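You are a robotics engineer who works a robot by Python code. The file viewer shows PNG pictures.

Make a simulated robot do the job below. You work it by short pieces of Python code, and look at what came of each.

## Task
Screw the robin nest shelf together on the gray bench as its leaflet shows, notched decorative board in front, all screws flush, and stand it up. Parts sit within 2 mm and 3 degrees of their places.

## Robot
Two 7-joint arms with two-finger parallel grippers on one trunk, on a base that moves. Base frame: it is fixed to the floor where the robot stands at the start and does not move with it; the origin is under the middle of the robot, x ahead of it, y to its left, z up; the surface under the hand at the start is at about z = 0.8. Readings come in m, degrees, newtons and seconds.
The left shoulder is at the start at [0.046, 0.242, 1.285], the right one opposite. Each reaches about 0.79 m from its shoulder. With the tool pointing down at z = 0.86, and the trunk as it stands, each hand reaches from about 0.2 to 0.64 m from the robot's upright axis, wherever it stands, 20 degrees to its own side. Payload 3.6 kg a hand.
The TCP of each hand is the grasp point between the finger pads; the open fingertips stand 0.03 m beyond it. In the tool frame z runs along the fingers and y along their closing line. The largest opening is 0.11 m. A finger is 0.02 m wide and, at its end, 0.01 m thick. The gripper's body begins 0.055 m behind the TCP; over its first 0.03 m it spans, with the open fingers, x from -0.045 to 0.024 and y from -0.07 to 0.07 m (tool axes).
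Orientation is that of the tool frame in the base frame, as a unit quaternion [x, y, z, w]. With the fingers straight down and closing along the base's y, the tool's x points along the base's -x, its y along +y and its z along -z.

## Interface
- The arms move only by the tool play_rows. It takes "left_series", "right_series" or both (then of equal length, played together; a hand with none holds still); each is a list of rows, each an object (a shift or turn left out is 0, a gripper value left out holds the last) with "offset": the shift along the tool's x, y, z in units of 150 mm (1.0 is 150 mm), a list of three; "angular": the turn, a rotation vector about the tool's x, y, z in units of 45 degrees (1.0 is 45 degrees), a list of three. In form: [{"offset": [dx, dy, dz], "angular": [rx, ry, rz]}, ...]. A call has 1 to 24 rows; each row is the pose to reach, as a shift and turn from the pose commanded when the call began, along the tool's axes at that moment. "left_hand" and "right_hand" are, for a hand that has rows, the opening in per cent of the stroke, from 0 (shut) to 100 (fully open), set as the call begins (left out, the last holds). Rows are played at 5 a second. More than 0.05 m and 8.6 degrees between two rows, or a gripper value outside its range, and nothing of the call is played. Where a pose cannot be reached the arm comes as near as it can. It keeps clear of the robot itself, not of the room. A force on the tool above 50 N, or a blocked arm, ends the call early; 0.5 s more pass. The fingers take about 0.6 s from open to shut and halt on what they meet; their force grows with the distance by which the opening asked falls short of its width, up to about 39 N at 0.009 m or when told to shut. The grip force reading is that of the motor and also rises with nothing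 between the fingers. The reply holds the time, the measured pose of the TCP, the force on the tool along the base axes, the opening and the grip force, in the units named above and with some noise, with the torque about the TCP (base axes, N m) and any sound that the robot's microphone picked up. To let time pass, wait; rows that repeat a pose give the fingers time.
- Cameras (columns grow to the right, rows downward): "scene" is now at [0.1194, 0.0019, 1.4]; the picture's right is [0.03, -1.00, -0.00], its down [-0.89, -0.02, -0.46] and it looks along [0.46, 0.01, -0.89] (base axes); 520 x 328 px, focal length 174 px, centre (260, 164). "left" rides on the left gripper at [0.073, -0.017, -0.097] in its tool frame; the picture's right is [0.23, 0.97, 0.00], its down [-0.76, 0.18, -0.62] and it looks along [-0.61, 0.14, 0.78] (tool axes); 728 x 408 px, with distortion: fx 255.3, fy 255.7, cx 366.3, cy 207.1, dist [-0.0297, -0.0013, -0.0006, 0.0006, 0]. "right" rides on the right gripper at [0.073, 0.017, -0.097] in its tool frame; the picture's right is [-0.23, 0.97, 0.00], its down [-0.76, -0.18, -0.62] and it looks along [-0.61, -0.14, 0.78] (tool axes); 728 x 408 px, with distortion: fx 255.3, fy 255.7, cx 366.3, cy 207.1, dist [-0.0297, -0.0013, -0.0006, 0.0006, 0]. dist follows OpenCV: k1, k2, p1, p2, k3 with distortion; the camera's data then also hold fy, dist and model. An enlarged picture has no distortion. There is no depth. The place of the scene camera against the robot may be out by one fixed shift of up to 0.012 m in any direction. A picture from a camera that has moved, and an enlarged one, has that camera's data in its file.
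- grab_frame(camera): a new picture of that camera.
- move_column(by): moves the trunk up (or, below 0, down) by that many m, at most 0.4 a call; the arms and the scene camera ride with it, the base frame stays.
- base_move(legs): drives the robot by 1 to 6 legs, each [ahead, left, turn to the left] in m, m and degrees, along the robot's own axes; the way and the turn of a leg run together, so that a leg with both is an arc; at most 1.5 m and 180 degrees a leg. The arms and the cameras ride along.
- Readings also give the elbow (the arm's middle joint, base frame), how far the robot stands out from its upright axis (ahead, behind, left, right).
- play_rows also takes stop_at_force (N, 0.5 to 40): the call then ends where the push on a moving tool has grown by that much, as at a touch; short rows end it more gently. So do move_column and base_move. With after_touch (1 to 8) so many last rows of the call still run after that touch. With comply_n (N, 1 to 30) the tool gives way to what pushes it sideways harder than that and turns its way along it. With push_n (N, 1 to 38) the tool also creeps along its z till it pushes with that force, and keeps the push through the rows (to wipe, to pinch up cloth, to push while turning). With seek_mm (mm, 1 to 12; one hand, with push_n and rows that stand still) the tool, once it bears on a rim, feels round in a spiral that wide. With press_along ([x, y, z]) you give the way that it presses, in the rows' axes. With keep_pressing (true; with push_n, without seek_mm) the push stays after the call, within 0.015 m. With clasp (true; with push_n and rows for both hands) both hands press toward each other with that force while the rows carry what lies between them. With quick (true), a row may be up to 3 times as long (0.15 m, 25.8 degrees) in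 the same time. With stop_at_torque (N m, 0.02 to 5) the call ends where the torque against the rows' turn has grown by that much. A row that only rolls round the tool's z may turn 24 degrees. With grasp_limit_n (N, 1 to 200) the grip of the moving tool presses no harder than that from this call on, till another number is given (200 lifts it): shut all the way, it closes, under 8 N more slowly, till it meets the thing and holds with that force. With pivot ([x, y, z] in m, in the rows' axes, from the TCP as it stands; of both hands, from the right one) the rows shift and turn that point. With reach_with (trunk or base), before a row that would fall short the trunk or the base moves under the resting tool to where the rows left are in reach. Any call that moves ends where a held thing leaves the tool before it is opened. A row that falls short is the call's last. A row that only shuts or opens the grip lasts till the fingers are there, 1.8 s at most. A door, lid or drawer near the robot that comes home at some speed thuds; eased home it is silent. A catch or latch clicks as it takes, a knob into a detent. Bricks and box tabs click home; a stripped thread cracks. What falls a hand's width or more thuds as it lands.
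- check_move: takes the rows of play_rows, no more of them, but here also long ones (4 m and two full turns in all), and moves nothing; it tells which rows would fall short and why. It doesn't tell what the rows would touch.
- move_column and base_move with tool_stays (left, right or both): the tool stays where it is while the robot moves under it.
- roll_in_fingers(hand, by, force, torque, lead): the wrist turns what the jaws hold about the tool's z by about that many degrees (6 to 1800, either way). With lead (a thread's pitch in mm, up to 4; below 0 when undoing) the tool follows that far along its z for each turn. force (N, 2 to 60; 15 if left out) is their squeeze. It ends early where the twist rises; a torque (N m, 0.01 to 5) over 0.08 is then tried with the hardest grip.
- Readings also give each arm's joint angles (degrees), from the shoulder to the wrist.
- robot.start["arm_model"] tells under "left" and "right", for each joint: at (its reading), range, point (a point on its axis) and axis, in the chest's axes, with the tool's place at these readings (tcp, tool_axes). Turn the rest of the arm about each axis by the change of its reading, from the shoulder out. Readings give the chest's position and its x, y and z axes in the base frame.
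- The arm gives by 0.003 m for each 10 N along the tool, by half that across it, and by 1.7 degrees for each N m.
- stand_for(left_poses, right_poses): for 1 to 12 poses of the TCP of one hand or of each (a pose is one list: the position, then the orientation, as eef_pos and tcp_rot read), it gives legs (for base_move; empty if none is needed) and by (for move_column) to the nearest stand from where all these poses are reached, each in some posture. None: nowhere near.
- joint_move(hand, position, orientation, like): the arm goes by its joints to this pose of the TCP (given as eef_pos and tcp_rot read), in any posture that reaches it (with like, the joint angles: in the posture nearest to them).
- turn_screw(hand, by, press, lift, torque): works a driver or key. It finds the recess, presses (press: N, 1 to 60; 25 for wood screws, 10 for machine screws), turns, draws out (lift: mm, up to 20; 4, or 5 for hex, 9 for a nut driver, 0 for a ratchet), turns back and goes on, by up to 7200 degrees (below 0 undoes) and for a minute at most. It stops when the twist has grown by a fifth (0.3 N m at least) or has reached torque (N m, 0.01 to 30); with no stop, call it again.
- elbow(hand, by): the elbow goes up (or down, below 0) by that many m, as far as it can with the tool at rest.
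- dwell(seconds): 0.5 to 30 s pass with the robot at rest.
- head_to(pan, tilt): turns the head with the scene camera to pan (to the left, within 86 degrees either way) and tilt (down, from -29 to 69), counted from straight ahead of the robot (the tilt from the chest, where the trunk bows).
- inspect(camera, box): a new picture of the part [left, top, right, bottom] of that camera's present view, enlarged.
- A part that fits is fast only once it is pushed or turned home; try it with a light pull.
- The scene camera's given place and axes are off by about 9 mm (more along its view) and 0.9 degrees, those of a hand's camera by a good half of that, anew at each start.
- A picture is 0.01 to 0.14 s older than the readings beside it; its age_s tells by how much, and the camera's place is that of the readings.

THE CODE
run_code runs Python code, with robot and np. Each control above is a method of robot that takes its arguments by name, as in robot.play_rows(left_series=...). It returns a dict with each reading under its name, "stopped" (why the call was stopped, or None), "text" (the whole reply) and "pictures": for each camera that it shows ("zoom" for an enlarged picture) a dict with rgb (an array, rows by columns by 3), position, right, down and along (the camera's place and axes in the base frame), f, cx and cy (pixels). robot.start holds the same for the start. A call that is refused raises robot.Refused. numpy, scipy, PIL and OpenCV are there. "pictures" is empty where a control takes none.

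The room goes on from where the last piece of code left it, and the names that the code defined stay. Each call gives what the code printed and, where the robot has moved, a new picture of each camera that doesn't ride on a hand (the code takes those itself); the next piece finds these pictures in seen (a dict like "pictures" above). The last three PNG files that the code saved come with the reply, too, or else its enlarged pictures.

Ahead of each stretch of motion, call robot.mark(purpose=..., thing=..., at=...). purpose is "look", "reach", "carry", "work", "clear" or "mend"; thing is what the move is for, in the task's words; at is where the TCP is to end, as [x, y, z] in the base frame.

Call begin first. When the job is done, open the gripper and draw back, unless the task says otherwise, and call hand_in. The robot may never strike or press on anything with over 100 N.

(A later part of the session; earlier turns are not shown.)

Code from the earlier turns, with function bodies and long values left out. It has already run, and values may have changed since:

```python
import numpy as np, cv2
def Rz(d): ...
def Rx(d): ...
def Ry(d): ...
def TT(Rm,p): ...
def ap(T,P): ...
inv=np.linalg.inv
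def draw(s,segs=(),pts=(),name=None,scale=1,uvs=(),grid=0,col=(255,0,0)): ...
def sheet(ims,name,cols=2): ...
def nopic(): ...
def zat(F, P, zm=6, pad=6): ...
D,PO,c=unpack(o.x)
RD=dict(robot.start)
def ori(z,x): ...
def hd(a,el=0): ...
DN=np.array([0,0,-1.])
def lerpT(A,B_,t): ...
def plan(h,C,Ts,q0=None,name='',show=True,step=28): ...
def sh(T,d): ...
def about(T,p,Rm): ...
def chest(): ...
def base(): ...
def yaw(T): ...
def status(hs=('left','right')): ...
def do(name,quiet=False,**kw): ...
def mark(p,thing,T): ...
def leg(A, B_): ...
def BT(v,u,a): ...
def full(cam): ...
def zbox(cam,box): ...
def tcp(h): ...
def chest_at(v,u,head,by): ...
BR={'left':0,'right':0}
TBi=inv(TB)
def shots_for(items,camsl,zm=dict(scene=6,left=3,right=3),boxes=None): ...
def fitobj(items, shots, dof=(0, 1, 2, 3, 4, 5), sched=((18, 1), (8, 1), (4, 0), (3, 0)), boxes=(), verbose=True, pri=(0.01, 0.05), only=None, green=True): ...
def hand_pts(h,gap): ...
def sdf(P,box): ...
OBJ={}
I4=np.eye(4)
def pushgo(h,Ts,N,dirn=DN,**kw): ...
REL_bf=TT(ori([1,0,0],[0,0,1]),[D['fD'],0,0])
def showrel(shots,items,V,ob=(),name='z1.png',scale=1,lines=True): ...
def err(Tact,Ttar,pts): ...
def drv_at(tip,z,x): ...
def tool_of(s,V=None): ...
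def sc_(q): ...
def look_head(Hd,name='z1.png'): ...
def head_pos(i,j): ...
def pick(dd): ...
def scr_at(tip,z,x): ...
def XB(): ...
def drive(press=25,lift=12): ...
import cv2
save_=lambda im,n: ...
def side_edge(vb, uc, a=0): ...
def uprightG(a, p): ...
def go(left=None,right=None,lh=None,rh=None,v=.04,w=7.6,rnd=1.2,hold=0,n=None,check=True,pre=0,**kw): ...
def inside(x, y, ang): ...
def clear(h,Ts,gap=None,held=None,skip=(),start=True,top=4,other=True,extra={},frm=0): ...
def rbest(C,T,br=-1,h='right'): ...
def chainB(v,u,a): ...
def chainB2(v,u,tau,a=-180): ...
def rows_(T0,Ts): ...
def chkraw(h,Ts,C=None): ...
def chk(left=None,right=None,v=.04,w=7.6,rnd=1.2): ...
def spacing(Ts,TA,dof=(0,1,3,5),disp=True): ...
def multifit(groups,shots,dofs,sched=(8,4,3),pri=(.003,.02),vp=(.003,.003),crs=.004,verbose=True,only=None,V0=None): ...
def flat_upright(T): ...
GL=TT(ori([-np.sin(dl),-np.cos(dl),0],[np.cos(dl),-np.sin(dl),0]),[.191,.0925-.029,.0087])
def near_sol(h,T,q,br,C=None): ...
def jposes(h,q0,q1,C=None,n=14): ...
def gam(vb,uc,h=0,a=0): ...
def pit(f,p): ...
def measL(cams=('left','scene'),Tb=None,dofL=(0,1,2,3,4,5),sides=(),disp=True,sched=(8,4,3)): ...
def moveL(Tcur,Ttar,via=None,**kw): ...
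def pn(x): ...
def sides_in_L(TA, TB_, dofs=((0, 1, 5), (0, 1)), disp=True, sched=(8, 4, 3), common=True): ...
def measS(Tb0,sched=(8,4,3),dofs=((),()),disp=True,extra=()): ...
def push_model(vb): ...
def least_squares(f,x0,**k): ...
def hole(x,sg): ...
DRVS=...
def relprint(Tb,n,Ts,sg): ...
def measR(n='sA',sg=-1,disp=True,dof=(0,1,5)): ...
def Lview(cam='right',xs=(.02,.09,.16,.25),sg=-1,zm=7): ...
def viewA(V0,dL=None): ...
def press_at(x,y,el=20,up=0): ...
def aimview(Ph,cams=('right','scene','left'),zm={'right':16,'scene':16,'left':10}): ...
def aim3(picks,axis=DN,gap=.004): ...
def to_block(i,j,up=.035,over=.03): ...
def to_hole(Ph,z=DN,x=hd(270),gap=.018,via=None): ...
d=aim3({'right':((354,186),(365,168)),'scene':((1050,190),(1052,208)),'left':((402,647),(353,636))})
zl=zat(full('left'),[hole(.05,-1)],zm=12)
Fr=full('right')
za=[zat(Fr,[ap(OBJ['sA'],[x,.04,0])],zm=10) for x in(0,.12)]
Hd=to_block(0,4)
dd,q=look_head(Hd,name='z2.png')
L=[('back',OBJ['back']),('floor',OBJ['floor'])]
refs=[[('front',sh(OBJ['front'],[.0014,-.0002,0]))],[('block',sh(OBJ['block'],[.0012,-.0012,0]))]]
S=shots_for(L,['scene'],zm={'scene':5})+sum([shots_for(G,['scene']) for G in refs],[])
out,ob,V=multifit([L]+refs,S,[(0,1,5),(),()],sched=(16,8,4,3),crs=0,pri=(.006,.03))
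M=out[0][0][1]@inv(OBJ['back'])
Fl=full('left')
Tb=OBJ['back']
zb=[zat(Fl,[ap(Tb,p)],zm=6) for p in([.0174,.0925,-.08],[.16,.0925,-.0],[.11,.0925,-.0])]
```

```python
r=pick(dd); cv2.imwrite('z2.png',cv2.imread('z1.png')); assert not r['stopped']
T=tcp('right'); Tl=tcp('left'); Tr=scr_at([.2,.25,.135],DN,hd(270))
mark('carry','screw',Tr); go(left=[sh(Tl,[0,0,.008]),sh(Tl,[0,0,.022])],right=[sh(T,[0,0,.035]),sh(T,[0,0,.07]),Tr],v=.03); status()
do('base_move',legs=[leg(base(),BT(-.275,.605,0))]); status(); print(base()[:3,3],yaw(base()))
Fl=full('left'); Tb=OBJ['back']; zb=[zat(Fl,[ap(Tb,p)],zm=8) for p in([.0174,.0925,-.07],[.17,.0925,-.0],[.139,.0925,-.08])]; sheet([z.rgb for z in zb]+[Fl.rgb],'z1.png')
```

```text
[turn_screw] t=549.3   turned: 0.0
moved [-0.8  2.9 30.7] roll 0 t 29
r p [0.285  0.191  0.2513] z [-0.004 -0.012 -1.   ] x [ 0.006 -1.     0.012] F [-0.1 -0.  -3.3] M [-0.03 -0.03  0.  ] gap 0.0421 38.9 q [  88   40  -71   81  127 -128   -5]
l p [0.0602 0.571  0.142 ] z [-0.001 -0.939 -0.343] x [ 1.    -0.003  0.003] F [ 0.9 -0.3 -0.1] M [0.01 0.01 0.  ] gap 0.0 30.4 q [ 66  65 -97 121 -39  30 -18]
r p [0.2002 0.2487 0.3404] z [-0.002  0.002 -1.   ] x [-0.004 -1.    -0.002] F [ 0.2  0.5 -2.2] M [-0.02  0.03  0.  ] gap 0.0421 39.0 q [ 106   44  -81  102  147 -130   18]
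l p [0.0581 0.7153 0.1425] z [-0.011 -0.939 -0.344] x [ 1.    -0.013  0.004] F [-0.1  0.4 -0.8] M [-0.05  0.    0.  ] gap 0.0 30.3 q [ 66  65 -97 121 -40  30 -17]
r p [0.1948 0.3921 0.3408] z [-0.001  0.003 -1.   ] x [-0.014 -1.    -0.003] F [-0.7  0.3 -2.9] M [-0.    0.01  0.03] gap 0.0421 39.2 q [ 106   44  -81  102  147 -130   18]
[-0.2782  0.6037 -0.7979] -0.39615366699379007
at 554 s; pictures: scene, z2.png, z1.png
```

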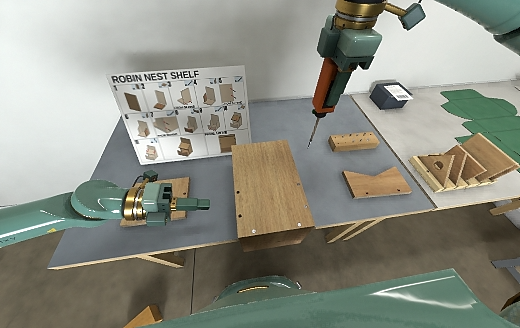

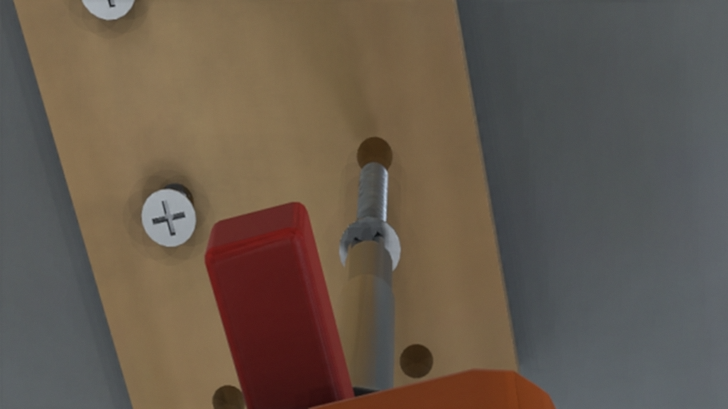

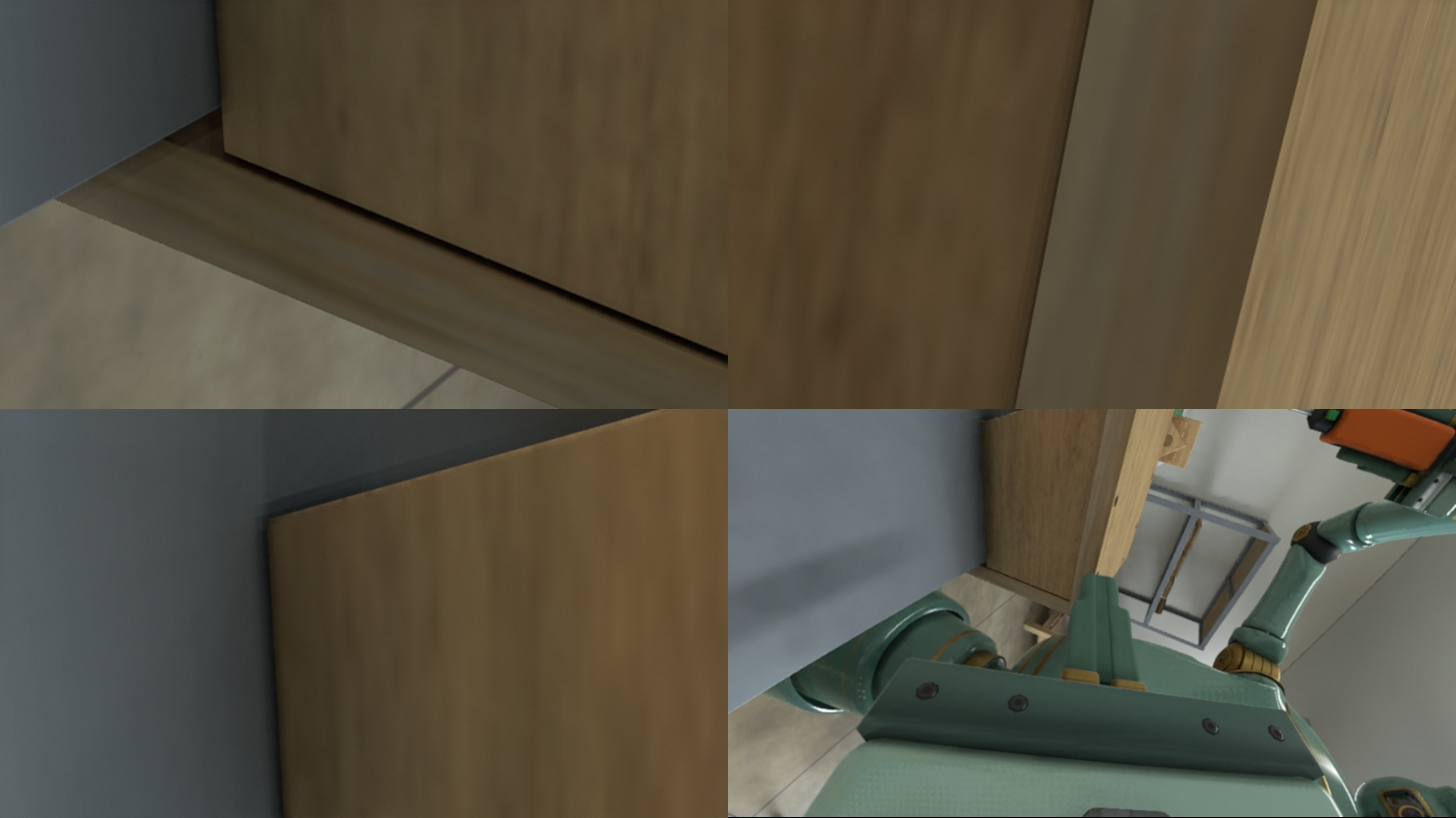

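```python
L=[('back',OBJ['back']),('floor',OBJ['floor'])]
S=shots_for(L,['scene'],zm={'scene':5}); M,ob=fitobj(L,S,dof=(0,1,5),sched=((14,0),(7,0),(3,0))); 
for n in('back','floor','sA','sB'): OBJ[n]=M@OBJ[n]
for y in(.045,.055,.062):
    Tp=press_at(.0825,y); pts=hand_pts('left',0); res=[]
    for x in(.05,.115):
        for dz in(.02,0,-.035):
            Th=scr_at(hole(x,1)+[0,0,dz],DN,hd(270)); bx={'drv':(Th,[-.026,-.025,-.05],[.035,.025,.1]),'bit':(Th,[-.007,-.005,.1],[.003,.005,.207])}
            res.append(min((round(sdf(ap(Tp,p),b).min()*1e3),a,k) for a,p in pts.items() for k,b in bx.items()))
    print(y,res)
nopic()
```

```text
fit ['back', 'floor'] 223 med mm 0.07 inl 0.93 d [0.4 1.1 0. ] [0.   0.   0.18] sd [0.1 0.1 1.2]
0.045 [(13, 'body', 'bit'), (11, 'body', 'drv'), (-6, 'body', 'drv'), (13, 'body', 'bit'), (11, 'body', 'drv'), (-6, 'body', 'drv')]
0.055 [(16, 'fing', 'bit'), (14, 'body', 'drv'), (4, 'body', 'drv'), (15, 'fing', 'bit'), (14, 'body', 'drv'), (4, 'body', 'drv')]
0.062 [(16, 'fing', 'bit'), (16, 'fing', 'bit'), (11, 'body', 'drv'), (15, 'fing', 'bit'), (15, 'fing', 'bit'), (11, 'body', 'drv')]
at 554 s; pictures: n.png
```

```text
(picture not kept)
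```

```python
Tp=press_at(.0825,.064); Th=scr_at(hole(.115,1)+[0,0,.018],DN,hd(270))
pl=[sh(Tp,[0,.02,.012]),sh(Tp,[0,0,.007])]; pr=[sh(Th,[.03,-.08,.012]),sh(Th,[0,-.01,.01]),Th]
assert clear('left',pl,top=2)>.004 and clear('right',pr,held=DRVS,top=2)>.012
mark('carry','screw',Th); go(left=pl,right=pr,v=.03)
mark('work','back board',Tp); T=tcp('left'); r=go(left=[sh(T,[0,0,-.01])],v=.003,check=False,stop_at_force=2.5); status(['left'])
T=tcp('left'); r=pushgo('left',[sh(T,[.0003,.0005,0])],20,n=2,hold=5,keep_pressing=True); status(); print(TBi[:3,:3]@RD['left_mean force'])
aimview(hole(.115,1),zm={'right':16,'scene':16,'left':5})
```

```text
clear l ['fing-back 7@1.00', 'fing-sB 26@0.89']
clear r ['bit-back 17@1.00', 'bit-sB 34@1.00']
[play_rows] t=557.5 STOP: stopped in row 4 (left hand): the force on the tool changed by as much as was asked; the commanded pose now lies on the row's line, as far along as the tool got stopped in row 4 (left hand): the force on the tool changed by as much as was asked; the commanded pose now lies on the row's line, as far along as the tool got
l p [0.0614 0.6219 0.1334] z [-0.004 -0.94  -0.342] x [ 1.    -0.005  0.   ] F [-0.2  0.9  1.9] M [-0.03  0.01  0.  ] gap 0.0 30.8 q [  72   48 -105  120  -42   11   -1]
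l p [0.0629 0.6225 0.1296] z [ 0.    -0.946 -0.324] x [ 1.    -0.001  0.004] F [-0.4 -0.7 19.5] M [-0.54 -0.02 -0.06] gap 0.0 29.6 q [  68   49 -102  119  -42   13   -3]
r p [0.0939 0.6173 0.3345] z [ 0.    -0.003 -1.   ] x [-0.    -1.     0.003] F [ 0.3  0.2 -2.6] M [-0.    0.01  0.  ] gap 0.0421 39.2 q [ 112   11  -84  104  145 -116   43]
[-1.1452 -0.4586 17.38  ]
right pred tip [360. 236.] hole [369. 177.]
scene pred tip [1037.  171.] hole [1055.  227.]
left pred tip [445. 643.] hole [284. 589.]
at 559 s; pictures: scene, z1.png
```

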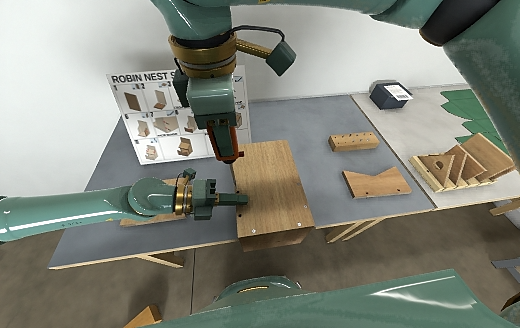

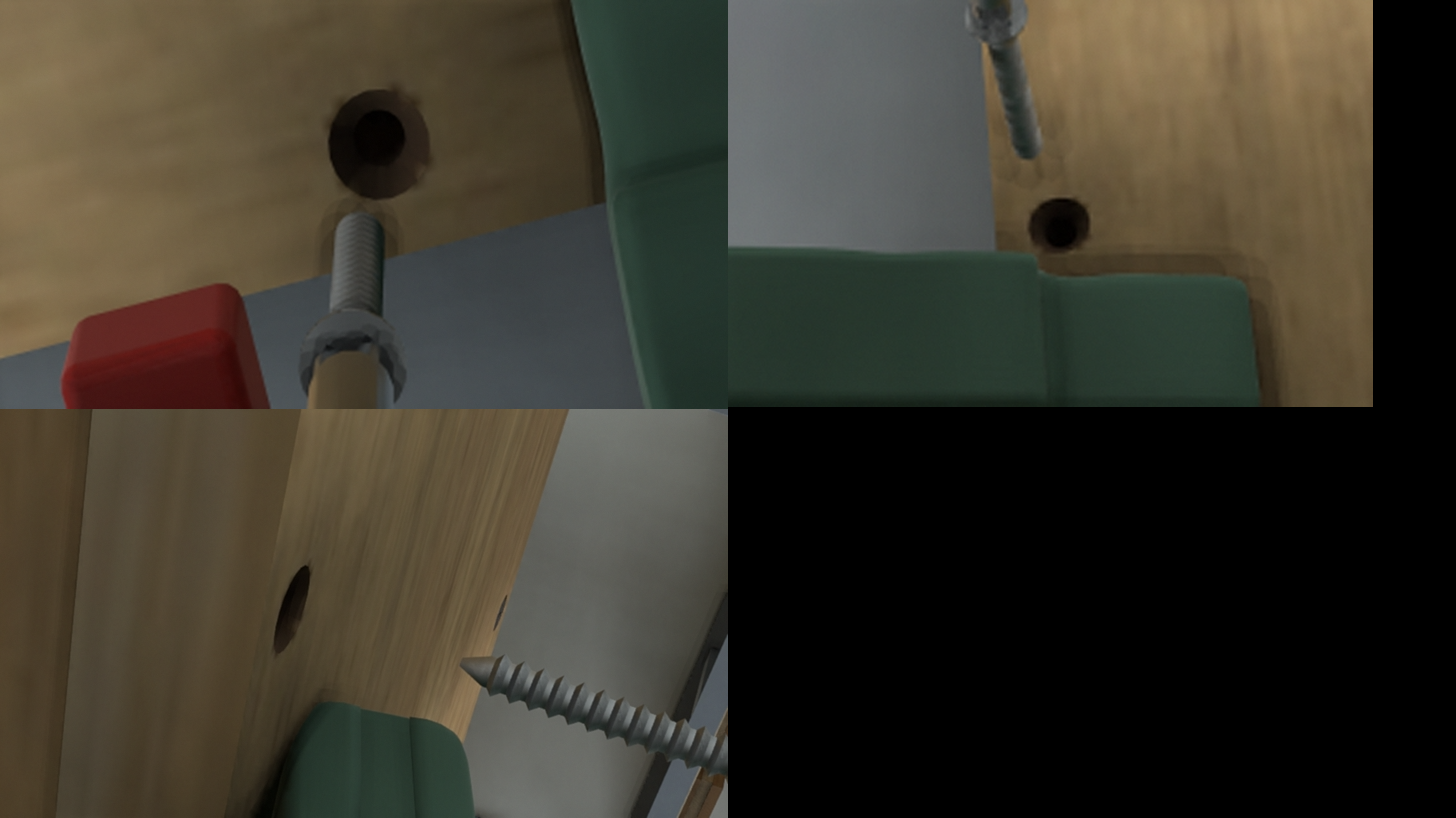

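```python
d=aim3({'right':((360,229),(379,144)),'scene':((1030,159),(1060,225)),'left':((460,663),(293,609))})
go(right=[sh(tcp('right'),d+[0,-.0003,0])],v=.008,n=4,check=False); status(['right']); aimview(hole(.115,1),zm={'right':16,'scene':16,'left':5})
```

```text
tip-hole mm [ 1.8  2.3 16.5] [1.03, 1.08, 0.92] [1.04, 1.1, 0.83] hole [0.0919 0.6163 0.1134] tip in tool [-0.0019  0.0003  0.2045]
r p [0.0915 0.6145 0.3234] z [ 0.    -0.001 -1.   ] x [ 0.    -1.     0.001] F [ 0.3  0.8 -3.1] M [0.01 0.01 0.01] gap 0.0421 39.1 q [ 110   11  -85  106  143 -115   44]
right pred tip [374. 201.] hole [359. 211.]
scene pred tip [1054.  202.] hole [1045.  208.]
left pred tip [389. 629.] hole [341. 601.]
at 560 s; pictures: scene, z1.png
```

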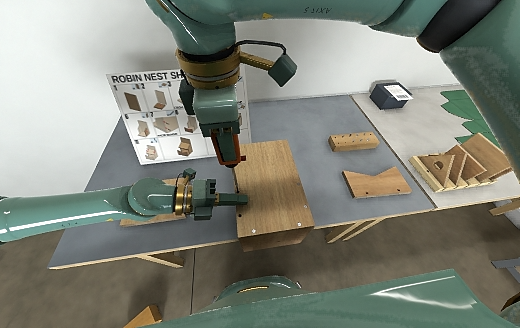

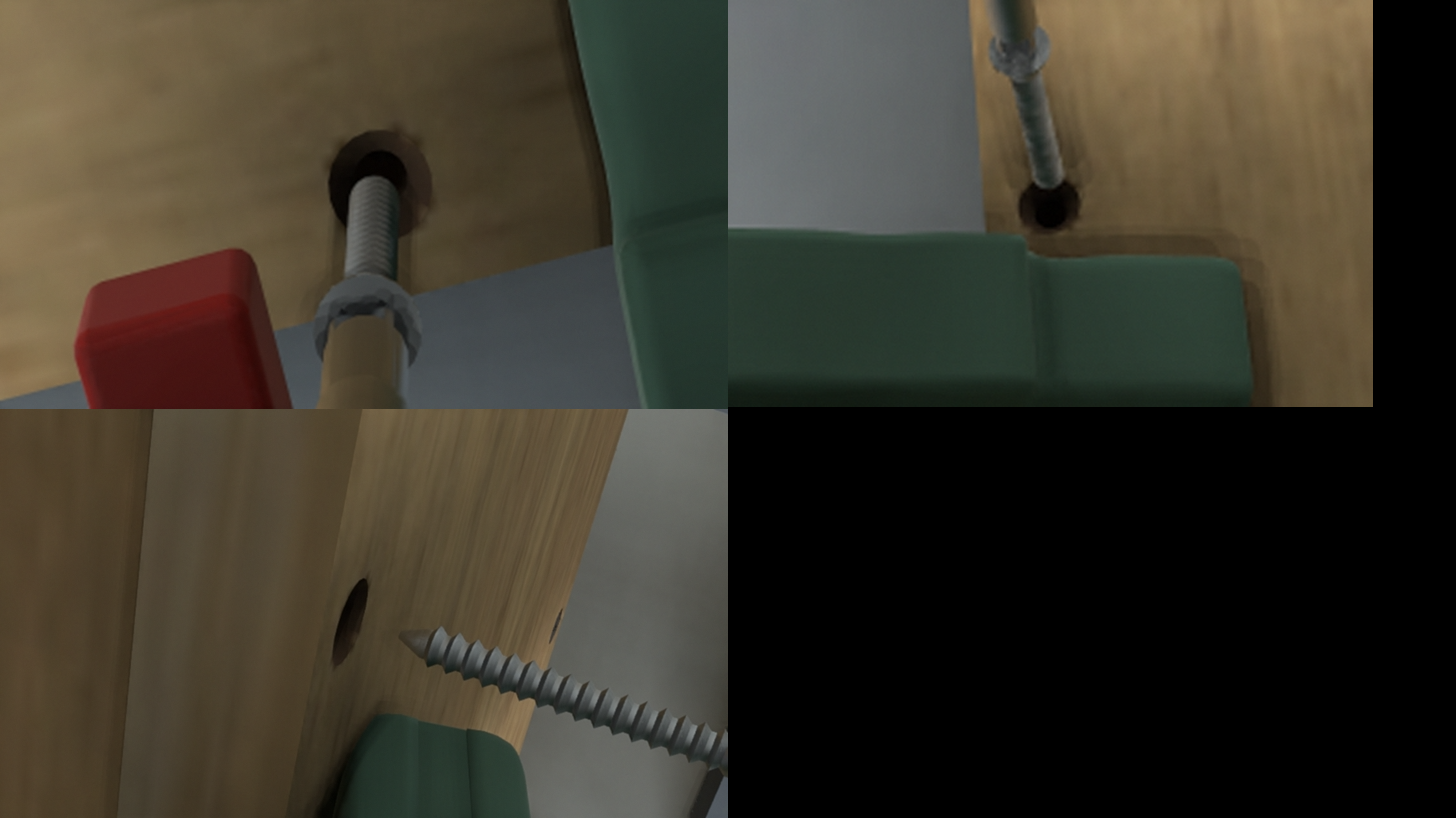

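```python
r=drive(); Fl=full('left'); Tb=OBJ['back']; sheet([zat(Fl,[hole(.115,1)],zm=6).rgb,zat(Fl,[ap(Tb,[.0174,.0925,-.07])],zm=8).rgb],'z2.png')
```

```text
[turn_screw] t=592.2 STOP: the driver has come to a stand: the screw is home, or wants a harder push turned: 0.0 | stopped: the driver has come to a stand: the screw is home, or wants a harder push
l p [0.0634 0.6233 0.1305] z [ 0.004 -0.947 -0.321] x [1.    0.002 0.006] F [-0.4 -1.2 19.2] M [-0.52 -0.02 -0.01] gap 0.0 30.1 q [  68   49 -102  119  -42   13   -4]
r p [0.0919 0.6181 0.2848] z [ 0.006 -0.018 -1.   ] x [ 0.022 -1.     0.018] F [-0.2 -0.9 -2.8] M [-0.05 -0.04  0.  ] gap 0.0421 39.5 q [ 106   10  -88  107  136 -112   42]
moved (tool) [-3.6 -0.4 38.6] t 32
at 592 s; pictures: scene, z1.png, z2.png
```

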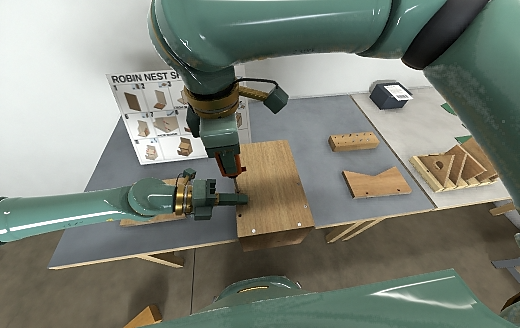

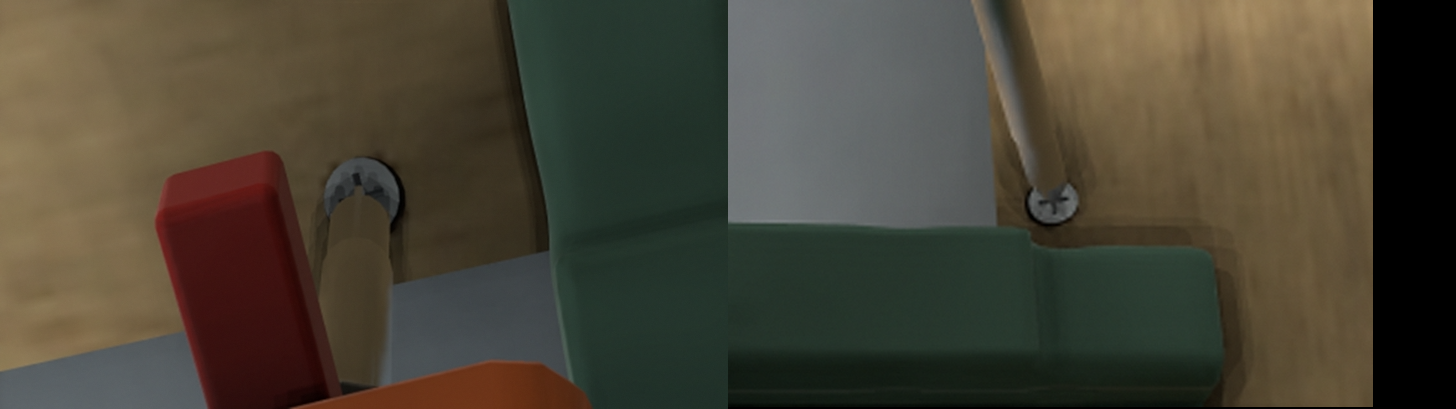

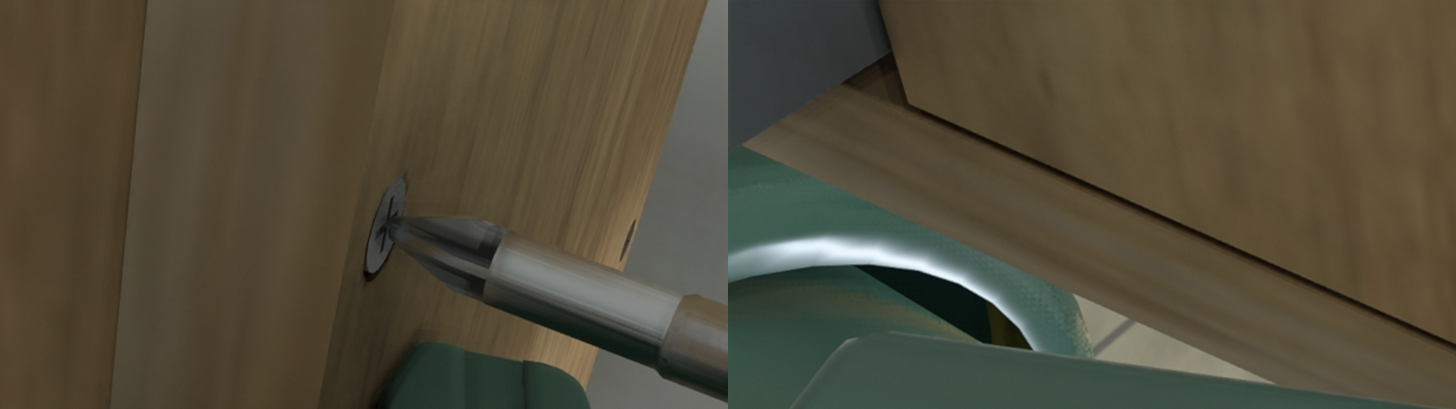

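```python
Hd=to_block(1,4,up=.04); dd,q=look_head(Hd,name='z3.png'); assert q>.9 and np.abs(dd[:2]).max()<.005
r=pick(dd); cv2.imwrite('z2.png',cv2.imread('z1.png')); assert not r['stopped']
Ph=hole(.05,1); to_hole(Ph,via=[scr_at([.2,.36,.135],DN,hd(270)),scr_at(Ph+[0,-.06,.05],DN,hd(270))]); aimview(Ph,cams=('right','scene'))
```

```text
clear r ['bit-left1 34@0.12', 'bit-block 34@1.00', 'bit-back 41@0.12']
head [0.3147 0.1906 0.0426] q 0.97 tip-head mm [-1.4 -0.7 23.9]
[turn_screw] t=638.3   turned: 0.0
moved [-0.4  1.  32.9] roll -66 t 41
r p [0.3173 0.1894 0.2534] z [-0.007 -0.017 -1.   ] x [-0.912 -0.41   0.013] F [-1.1 -0.  -2.7] M [-0.02  0.02  0.01] gap 0.0421 39.1 q [  92   43  -74   56  122 -123   29]
clear r ['bit-back 17@1.00', 'bit-left1 22@0.98', 'bit-left2 22@1.00']
r p [0.0294 0.6173 0.338 ] z [-0.     0.001 -1.   ] x [-0.002 -1.    -0.001] F [ 0.1 -1.3 -2.4] M [ 0.02 -0.04 -0.03] gap 0.0421 39.0 q [ 111   10  -80  116  146 -116   56]
right pred tip [359. 250.] hole [371. 166.]
scene pred tip [1038.  170.] hole [1066.  230.]
at 643 s; pictures: scene, z3.png, z2.png, z1.png
```

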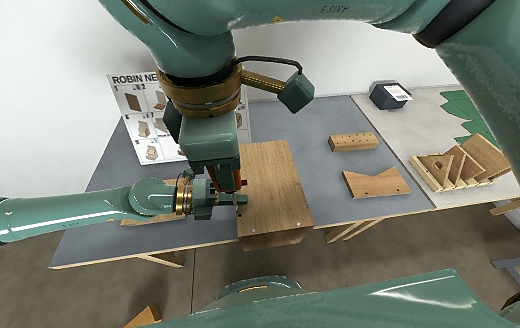

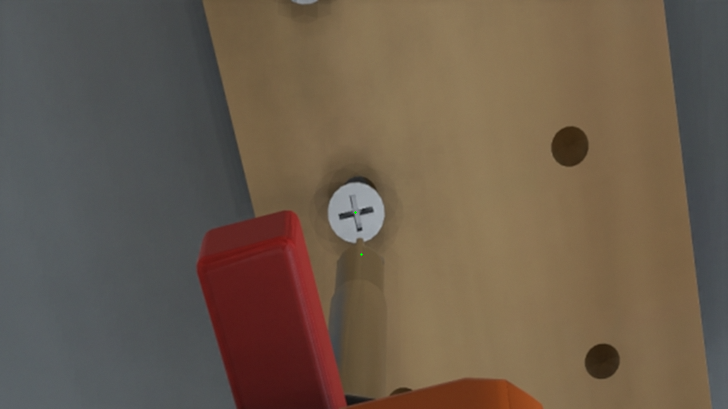

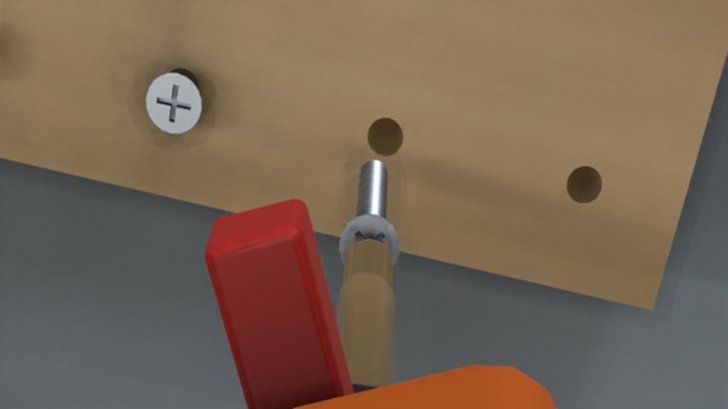

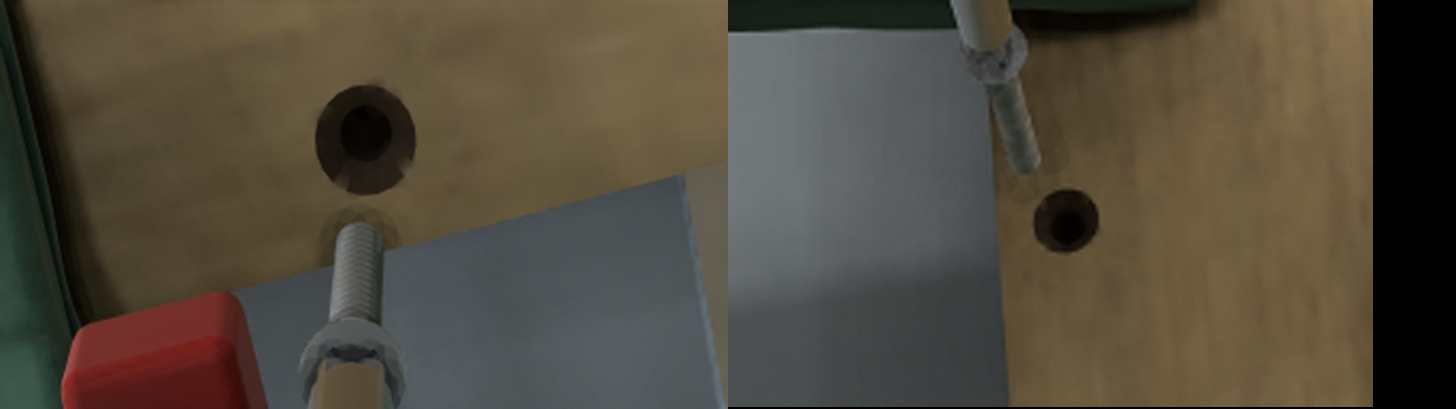

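```python
d=aim3({'right':((360,238),(365,140)),'scene':((1027,170),(1066,221))})
go(right=[sh(tcp('right'),d+[0,-.0002,0])],v=.008,n=4,check=False); status(['right']); aimview(hole(.05,1),cams=('right','scene'))
```

```text
tip-hole mm [ 1.   3.4 17. ] [1.04, 1.04] [1.13, 1.13] hole [0.0287 0.6165 0.1125] tip in tool [-0.0024 -0.0004  0.2085]
r p [0.0294 0.6131 0.3255] z [-0.001  0.001 -1.   ] x [-0.003 -1.    -0.001] F [-0.2 -0.4 -3.1] M [-0.02 -0.   -0.01] gap 0.0421 38.5 q [ 109   10  -81  117  144 -115   56]
right pred tip [353. 201.] hole [373. 206.]
scene pred tip [1061.  191.] hole [1047.  220.]
at 644 s; pictures: scene, z1.png
```

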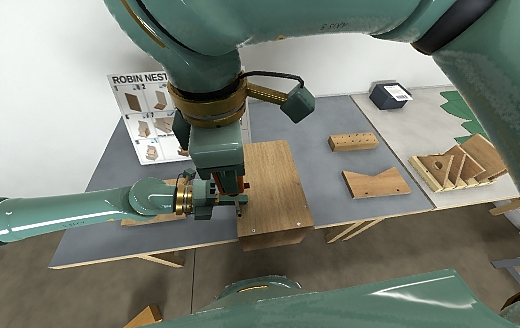

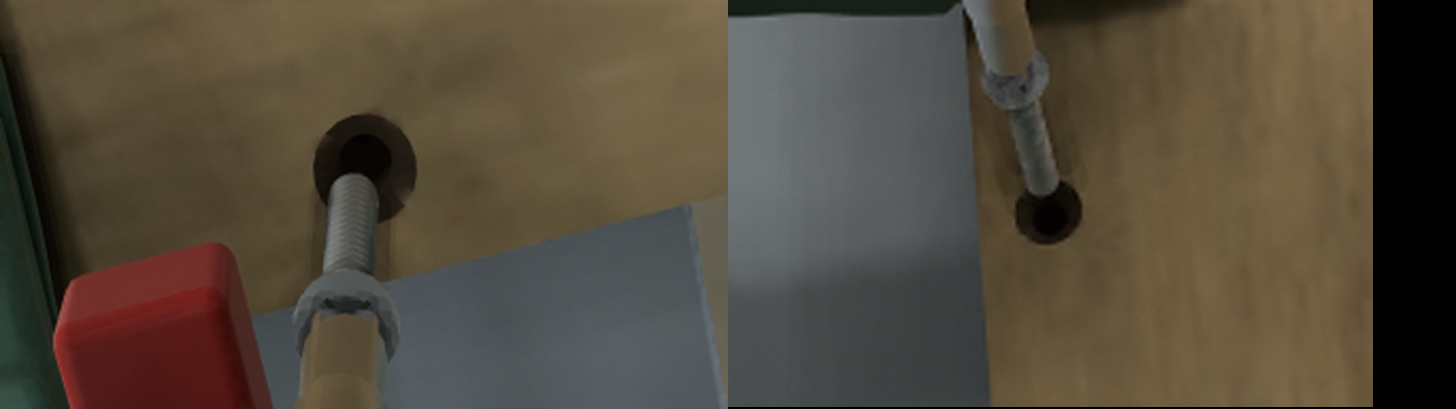

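```python
r=drive(); Fl=full('left'); Tb=OBJ['back']; sheet([zat(Fl,[ap(Tb,[.0174,.0925,-.07])],zm=8).rgb],'z2.png')
```

```text
[turn_screw] t=678.0 STOP: the driver has come to a stand: the screw is home, or wants a harder push turned: 0.0 | stopped: the driver has come to a stand: the screw is home, or wants a harder push
l p [0.0627 0.6218 0.132 ] z [ 0.004 -0.947 -0.321] x [1.    0.002 0.007] F [ 0.3  0.6 19.9] M [-0.46  0.01  0.  ] gap 0.0 29.6 q [  67   49 -102  119  -42   13   -4]
r p [0.0289 0.618  0.2852] z [-0.004 -0.008 -1.   ] x [ 0.022 -1.     0.008] F [ 0.   0.  -3.4] M [-0.04 -0.03  0.01] gap 0.0421 38.8 q [ 106    9  -86  118  137 -111   53]
moved (tool) [-4.8  0.4 40.4] t 34
at 678 s; pictures: scene, z1.png, z2.png
```

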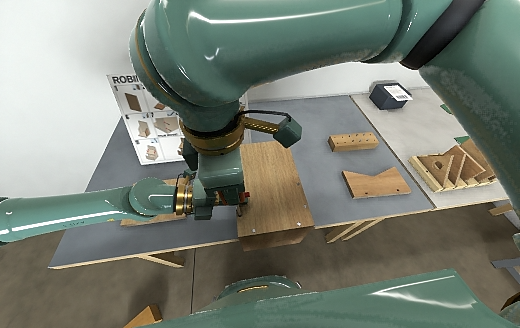

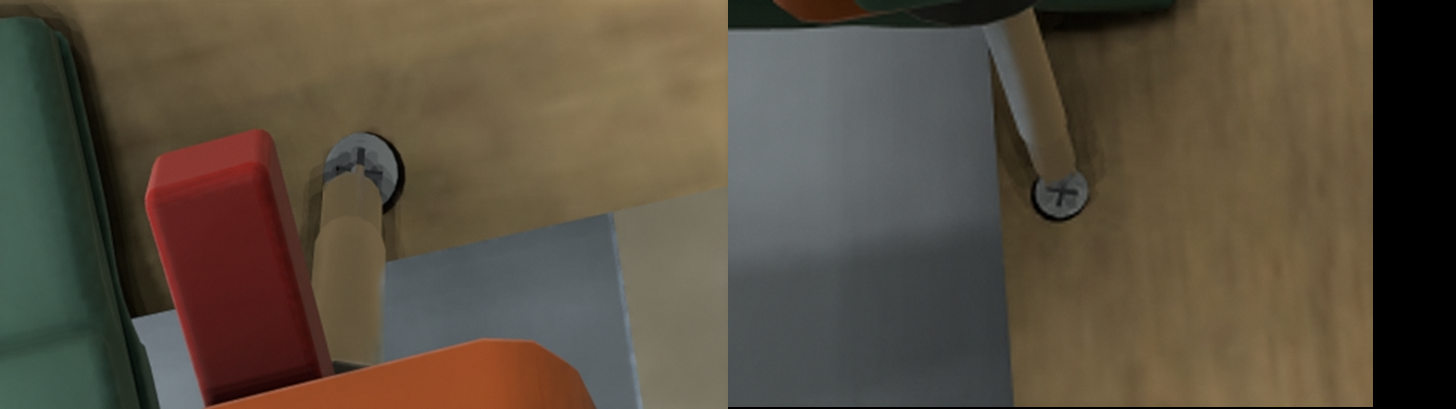

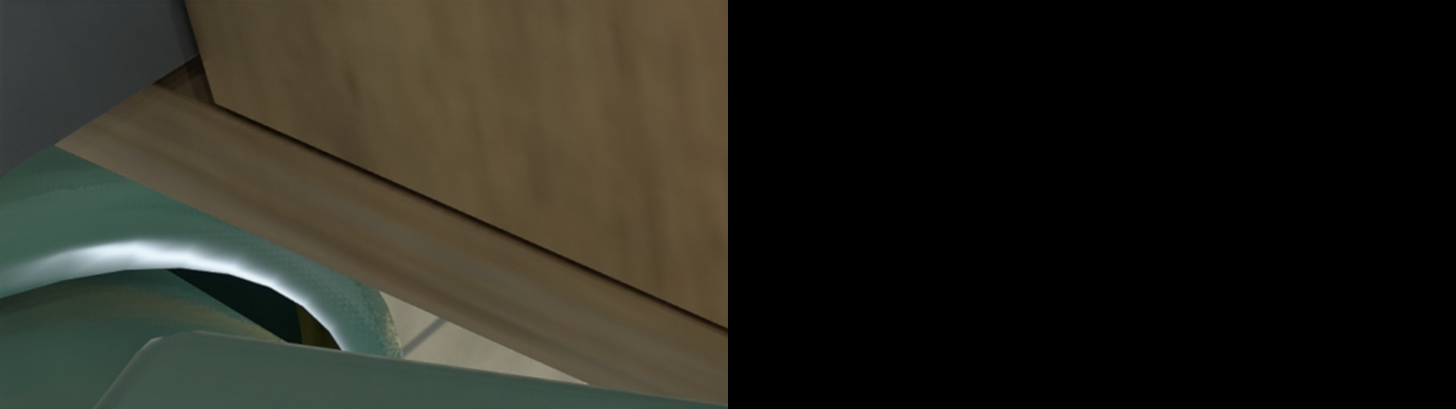

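```python
Fl=full('left'); 
# torso outline seen by the left camera: draw circles of radius .10/.13 round the base axis at bench height
b=base()[:3,3]; th=np.linspace(0,2*np.pi,60); ims=[]
P=np.concatenate([np.c_[b[0]+r*np.cos(th),b[1]+r*np.sin(th),np.full(60,h)] for r,h in((.1,0),(.13,0))])
Fs=full('scene'); z=zbox('scene',[170,230,370,328]); draw(z,uvs=list(z.proj(P)),name='z1.png',scale=2)
REL={'back':I4,'floor':inv(REL_bf),'sA':inv(gam(0,0))@side_edge(.0004,-.0839),'sB':inv(gam(0,0))@side_edge(.0006,.0833)}
def setA(Tb):
    for n,X in REL.items(): OBJ[n]=Tb@X
setA(OBJ['back']); TL1=OBJ['back']@GL
def onback(vb,uc,a=180,h=0): return TT(Rz(a),[vb,uc,h])@TT(Rx(180),[0,0,.0174])   # back frame: bottom end's middle at (vb,uc), x_back heading a
Tob=onback(.158,.50); TL3=Tob@GL; print(TL3.round(3))
Cb=chest_at(-.30,.52,0,-.08)
def flip(sg,h=.24,vs=(.17,.17,.12,.04)):
    out=[sh(TL1,[0,0,.03])]
    for f,v in zip((.25,.5,.75,1),vs):
        X=TT(Ry(sg*180*f)@TL1[:3,:3],[v,.6-.04*f,h if f<1 else .1]); out.append(X)
    return out+[sh(TL3,[0,0,.02])]
for sg in(1,-1):
    for nm,C in(('now',chest()),('new',Cb)):
        BR['left']=0; p=plan('left',C,[TL1]+flip(sg),np.array([57,31,-74,54,-68,119,-64]),f'flip{sg} {nm}')
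        if p is not None: print(p[::4].round(0).astype(int).tolist())
```

```text
[[-0.866  0.     0.5   -0.033]
 [-0.5    0.    -0.866  0.564]
 [-0.    -1.    -0.     0.009]
 [ 0.     0.     0.     1.   ]]
flip1 now    l [ 62  14 -86  45 -52 102 -59] -> [  37   30 -113  104   71   56   18] cost 25 marg 28 elb [0.04 0.89 0.24] [-0.08  0.98  0.17] wr(ch) [ 0.15  0.13 -0.38]
[[62, 14, -86, 45, -52, 102, -59], [70, 19, -97, 58, -30, 96, -44], [76, 24, -103, 72, -6, 87, -21], [73, 26, -106, 80, 14, 79, -5], [75, 30, -112, 96, 41, 69, 3], [71, 35, -110, 114, 69, 54, 6], [54, 35, -107, 116, 82, 48, 10], [45, 31, -114, 110, 80, 54, 15]]
flip1 new    l [ 66  19 -87  39 -57 118 -68] -> [  44   44 -116  109   62   56   29] cost 21 marg 25 elb [0.02 0.84 0.25] [-0.1   0.96  0.2 ] wr(ch) [ 0.18  0.21 -0.36]
[[66, 19, -87, 39, -57, 118, -68], [71, 25, -93, 54, -40, 111, -49], [75, 32, -96, 69, -17, 99, -18], [72, 35, -99, 78, 3, 87, 3], [74, 42, -106, 95, 28, 71, 17], [73, 49, -108, 115, 54, 53, 25], [58, 49, -107, 119, 69, 45, 29], [50, 46, -114, 115, 69, 51, 30]]
flip-1 now   l [ 62  14 -86  45 -52 102 -59] -> [   8   32  -75  104 -122  -26 -124] cost 40 marg 7 elb [0.04 0.89 0.24] [-0.2   0.99  0.14] wr(ch) [ 0.15  0.13 -0.38]
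[[62, 14, -86, 45, -52, 102, -59], [60, 22, -69, 68, -66, 91, -46], [59, 25, -54, 88, -88, 85, -42], [54, 25, -48, 101, -107, 79, -50], [50, 29, -50, 116, -125, 66, -53], [36, 28, -49, 130, -151, 60, -63], [3, 22, -44, 125, -148, 29, -109], [7, 32, -67, 110, -123, -14, -127]]
flip-1 new   l [ 58  17 -62  39 -82 124 -64] -> [  11   46  -73  109 -129  -30 -107] cost 27 marg 12 elb [0.01 0.83 0.22] [-0.22  0.97  0.17] wr(ch) [ 0.18  0.21 -0.36]
[[58, 17, -62, 39, -82, 124, -64], [56, 24, -51, 64, -86, 112, -52], [55, 27, -39, 84, -99, 106, -53], [52, 30, -37, 98, -106, 93, -62], [45, 35, -36, 115, -115, 76, -69], [33, 39, -35, 130, -130, 58, -76], [9, 41, -42, 128, -127, 19, -109], [15, 47, -70, 115, -125, -22, -110]]
at 678 s; pictures: z1.png
```

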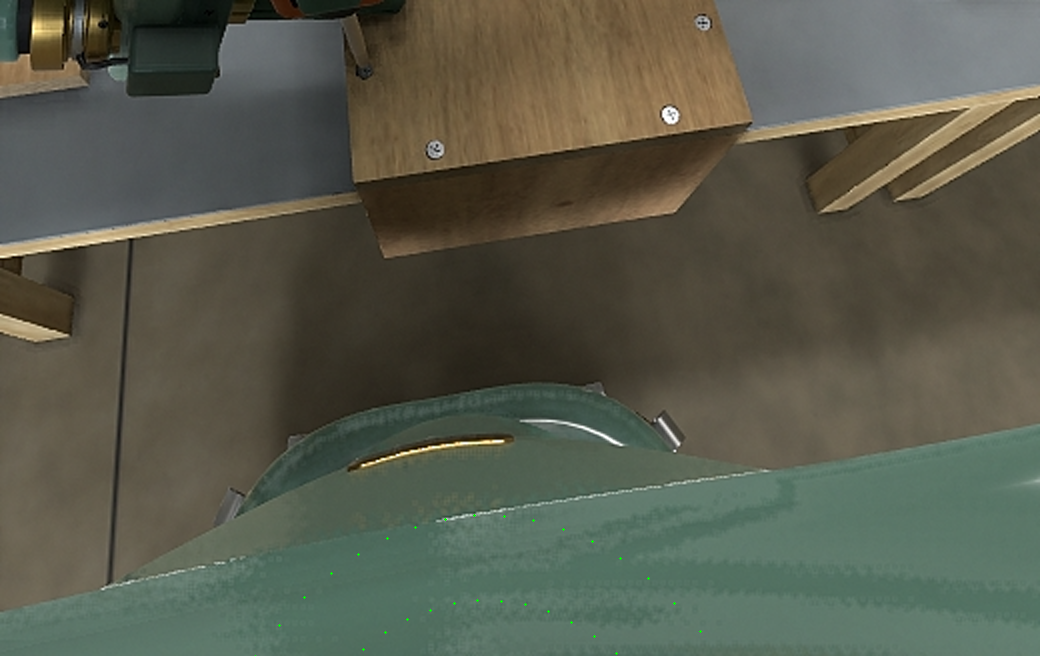

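```python
T=tcp('left'); wa=sh(T,[0,0,.02]); wb=lerpT(T,TL1,.5); wb[:3,3]=[.12,.69,.135]; wc=sh(TL1,[0,.075,0]); pl=[wa,wb,wc,sh(TL1,[0,.055,0])]
clear('left',pl,gap=0,top=3,frm=.1,other=False); clear('left',pl[1:]+[TL1],gap=.042,top=5,start=False,other=False); print(chk(left=pl+[TL1]))
lam=np.radians(20); Rf=ori([0,np.sin(lam),-np.cos(lam)],[0,-np.cos(lam),-np.sin(lam)])
tipc=np.array([D['nh']/2+.002,.0012,.002+.01*np.sin(lam)]); GF=TT(Rf,tipc-.03*Rf[:,2]); TF0=OBJ['front']@GF; print(TF0.round(3))
REL['front']=inv(REL_bf)@TT(np.c_[[0,0,1],[0,-1,0],[1,0,0]],[D['fD'],0,0]); print((Tob@REL['front']).round(3))
TF1=Tob@REL['front']@GF; print(TF1.round(3))
for b in((-.30,.25,0,-.08),(-.30,.30,-15,-.08),(-.30,.36,-30,-.08),(-.30,.2,0,-.08)):
    C=chest_at(*b); print(b,rbest(C,TF0,1,'left'),rbest(C,TF0,-1,'left'))
for b in((-.30,.52,0,0),(-.30,.52,0,.05),(-.30,.52,0,.1)):
    C=chest_at(*b); print(b,rbest(C,TF1,1,'left'),rbest(C,TF1,-1,'left'))
    for y in(-.055,.055): print('    scr',rbest(C,scr_at([.15,.5+y,.23],DN,hd(270))),end='')
    print('   blk',rbest(C,drv_at(head_pos(1,3),DN,hd(270))))
```

```text
clear l ['fing-back -5@1.00', 'fing-sB2 2@1.00', 'fing-sB1 12@1.00']
clear l ['fing-sB1 -2@0.73', 'fing-sB2 -1@0.67', 'body-back 7@1.00', 'fing-back 10@0.53', 'cam-back 15@1.00']
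every row is in reach
[[-0.046 -0.999  0.017  0.1  ]
 [-0.939  0.049  0.342  0.139]
 [-0.342  0.    -0.94   0.034]
 [ 0.     0.     0.     1.   ]]
[[-1.     0.     0.     0.158]
 [ 0.     1.     0.     0.5  ]
 [ 0.     0.    -1.     0.017]
 [ 0.     0.     0.     1.   ]]
[[-0.     1.     0.     0.122]
 [-0.94  -0.     0.342  0.491]
 [ 0.342  0.     0.94  -0.016]
 [ 0.     0.     0.     1.   ]]
(-0.3, 0.25, 0, -0.08) none L=0.569 none L=0.569
(-0.3, 0.3, -15, -0.08) [79, -14, -104, 57, -139, 113, -40] m9 [70, -13, -90, 57, 106, -126, -142] m10
(-0.3, 0.36, -30, -0.08) [80, -4, -102, 60, -135, 112, -32] m19 [73, -3, -90, 60, 111, -123, -135] m20
(-0.3, 0.2, 0, -0.08) [79, -13, -106, 67, -143, 113, -45] m10 [68, -12, -90, 67, 103, -130, -146] m11
(-0.3, 0.52, 0, 0) none L=0.849 none L=0.849
    scr [112, 23, -89, 92, 148, -121, 22] m16    scr [108, 3, -82, 76, 146, -126, 29] m18   blk [89, 29, -100, 37, 126, -94, -54] m35
(-0.3, 0.52, 0, 0.05) none L=0.896 none L=0.896
    scr [101, 23, -86, 92, 139, -120, 21] m25    scr [100, 4, -84, 76, 138, -121, 25] m26   blk none L=0.608
(-0.3, 0.52, 0, 0.1) none L=0.943 none L=0.943
    scr [87, 22, -79, 91, 131, -124, 22] m33    scr [93, 3, -88, 75, 130, -114, 19] m26   blk none L=0.633
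at 678 s; pictures: scene
```

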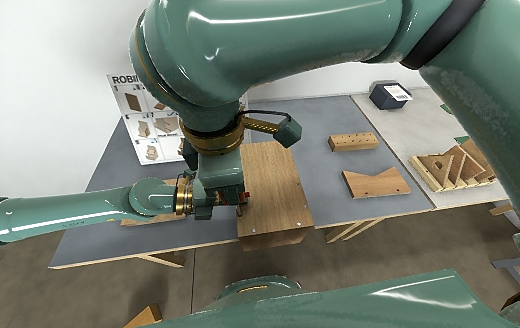

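```python
REL['front']=TT(Rx(180),[0,0,-D['fD']]); FRONT0=OBJ['front']
def setA(Tb,names=('back','floor','sA','sB')):
    for n in names: OBJ[n]=Tb@REL[n]
T=tcp('left'); Tr=tcp('right')
wa=sh(T,[0,.005,.022]); wb=lerpT(T,TL1,.4); wb[:3,3]=[.11,.70,.14]; wc=about(sh(TL1,[.02,.068,0]),TL1[:3,3]+[.02,.068,0],Rz(8)); wd=sh(TL1,[.019,.04,0])
Tpk=drv_at([.2,.2,.24],DN,hd(270)); pr=[sh(Tr,[0,0,.045]),sh(Tr,[.04,-.1,.08]),Tpk]
pl=[wa,wb,wc]; assert clear('left',pl,gap=0,top=3,frm=.15,other=False)>.006; assert clear('left',[wb,wc,wd,TL1],gap=.042,top=5,start=False,other=False)>.003
mark('clear','electric driver',Tpk); go(left=[wa,wb],right=pr,v=.035)
mark('reach','nest shelf',TL1); go(left=[wc,wd],lh=38,v=.03); status()
S=[zbox('left',b) for b in([220,140,370,224],[225,185,375,269],[275,20,425,104],[270,90,420,174],[340,0,490,84],[330,70,480,154])]
A=[(n,OBJ[n]) for n in('back','floor','sA','sB')]
out,ob,V=multifit([A],S,[()],sched=(10,5,3),vp=(.003,.004),crs=.005); showrel(S,A,V,ob); Tt=tool_of(S[0],V); print((inv(OBJ['back'])@Tt).round(4))
```

```text
clear l ['fing-back 7@1.00', 'fing-sB2 21@0.94', 'cam-leaflet 21@1.00']
clear l ['body-back 7@1.00', 'fing-sB2 8@0.94', 'fing-back 9@0.50', 'fing-sB1 10@0.81', 'cam-back 15@1.00']
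l p [0.1886 0.6385 0.1041] z [-0.5   -0.866  0.001] x [ 0.866 -0.5    0.004] F [-0.  -0.5 -0.4] M [ 0.03  0.04 -0.04] gap 0.0421 0.0 q [ 65  14 -92  38 -50 112 -67]
r p [0.2021 0.1988 0.411 ] z [-0.002  0.003 -1.   ] x [ 0.003 -1.    -0.003] F [ 0.   0.3 -3.7] M [ 0.01 -0.02 -0.03] gap 0.0421 39.2 q [ 124   60  -94   85  158 -143   -8]
multi 505 med mm 0.09 inl 0.97 {'left': [-2.2, 1.1, -3.1, 2.8, -0.9, 1.8]}
[[ 0.8666 -0.0045 -0.4991  0.2124]
 [-0.4991  0.0041 -0.8666  0.1063]
 [ 0.0059  1.      0.0013  0.0067]
 [ 0.      0.      0.      1.    ]]
at 684 s; pictures: scene, z1.png
```

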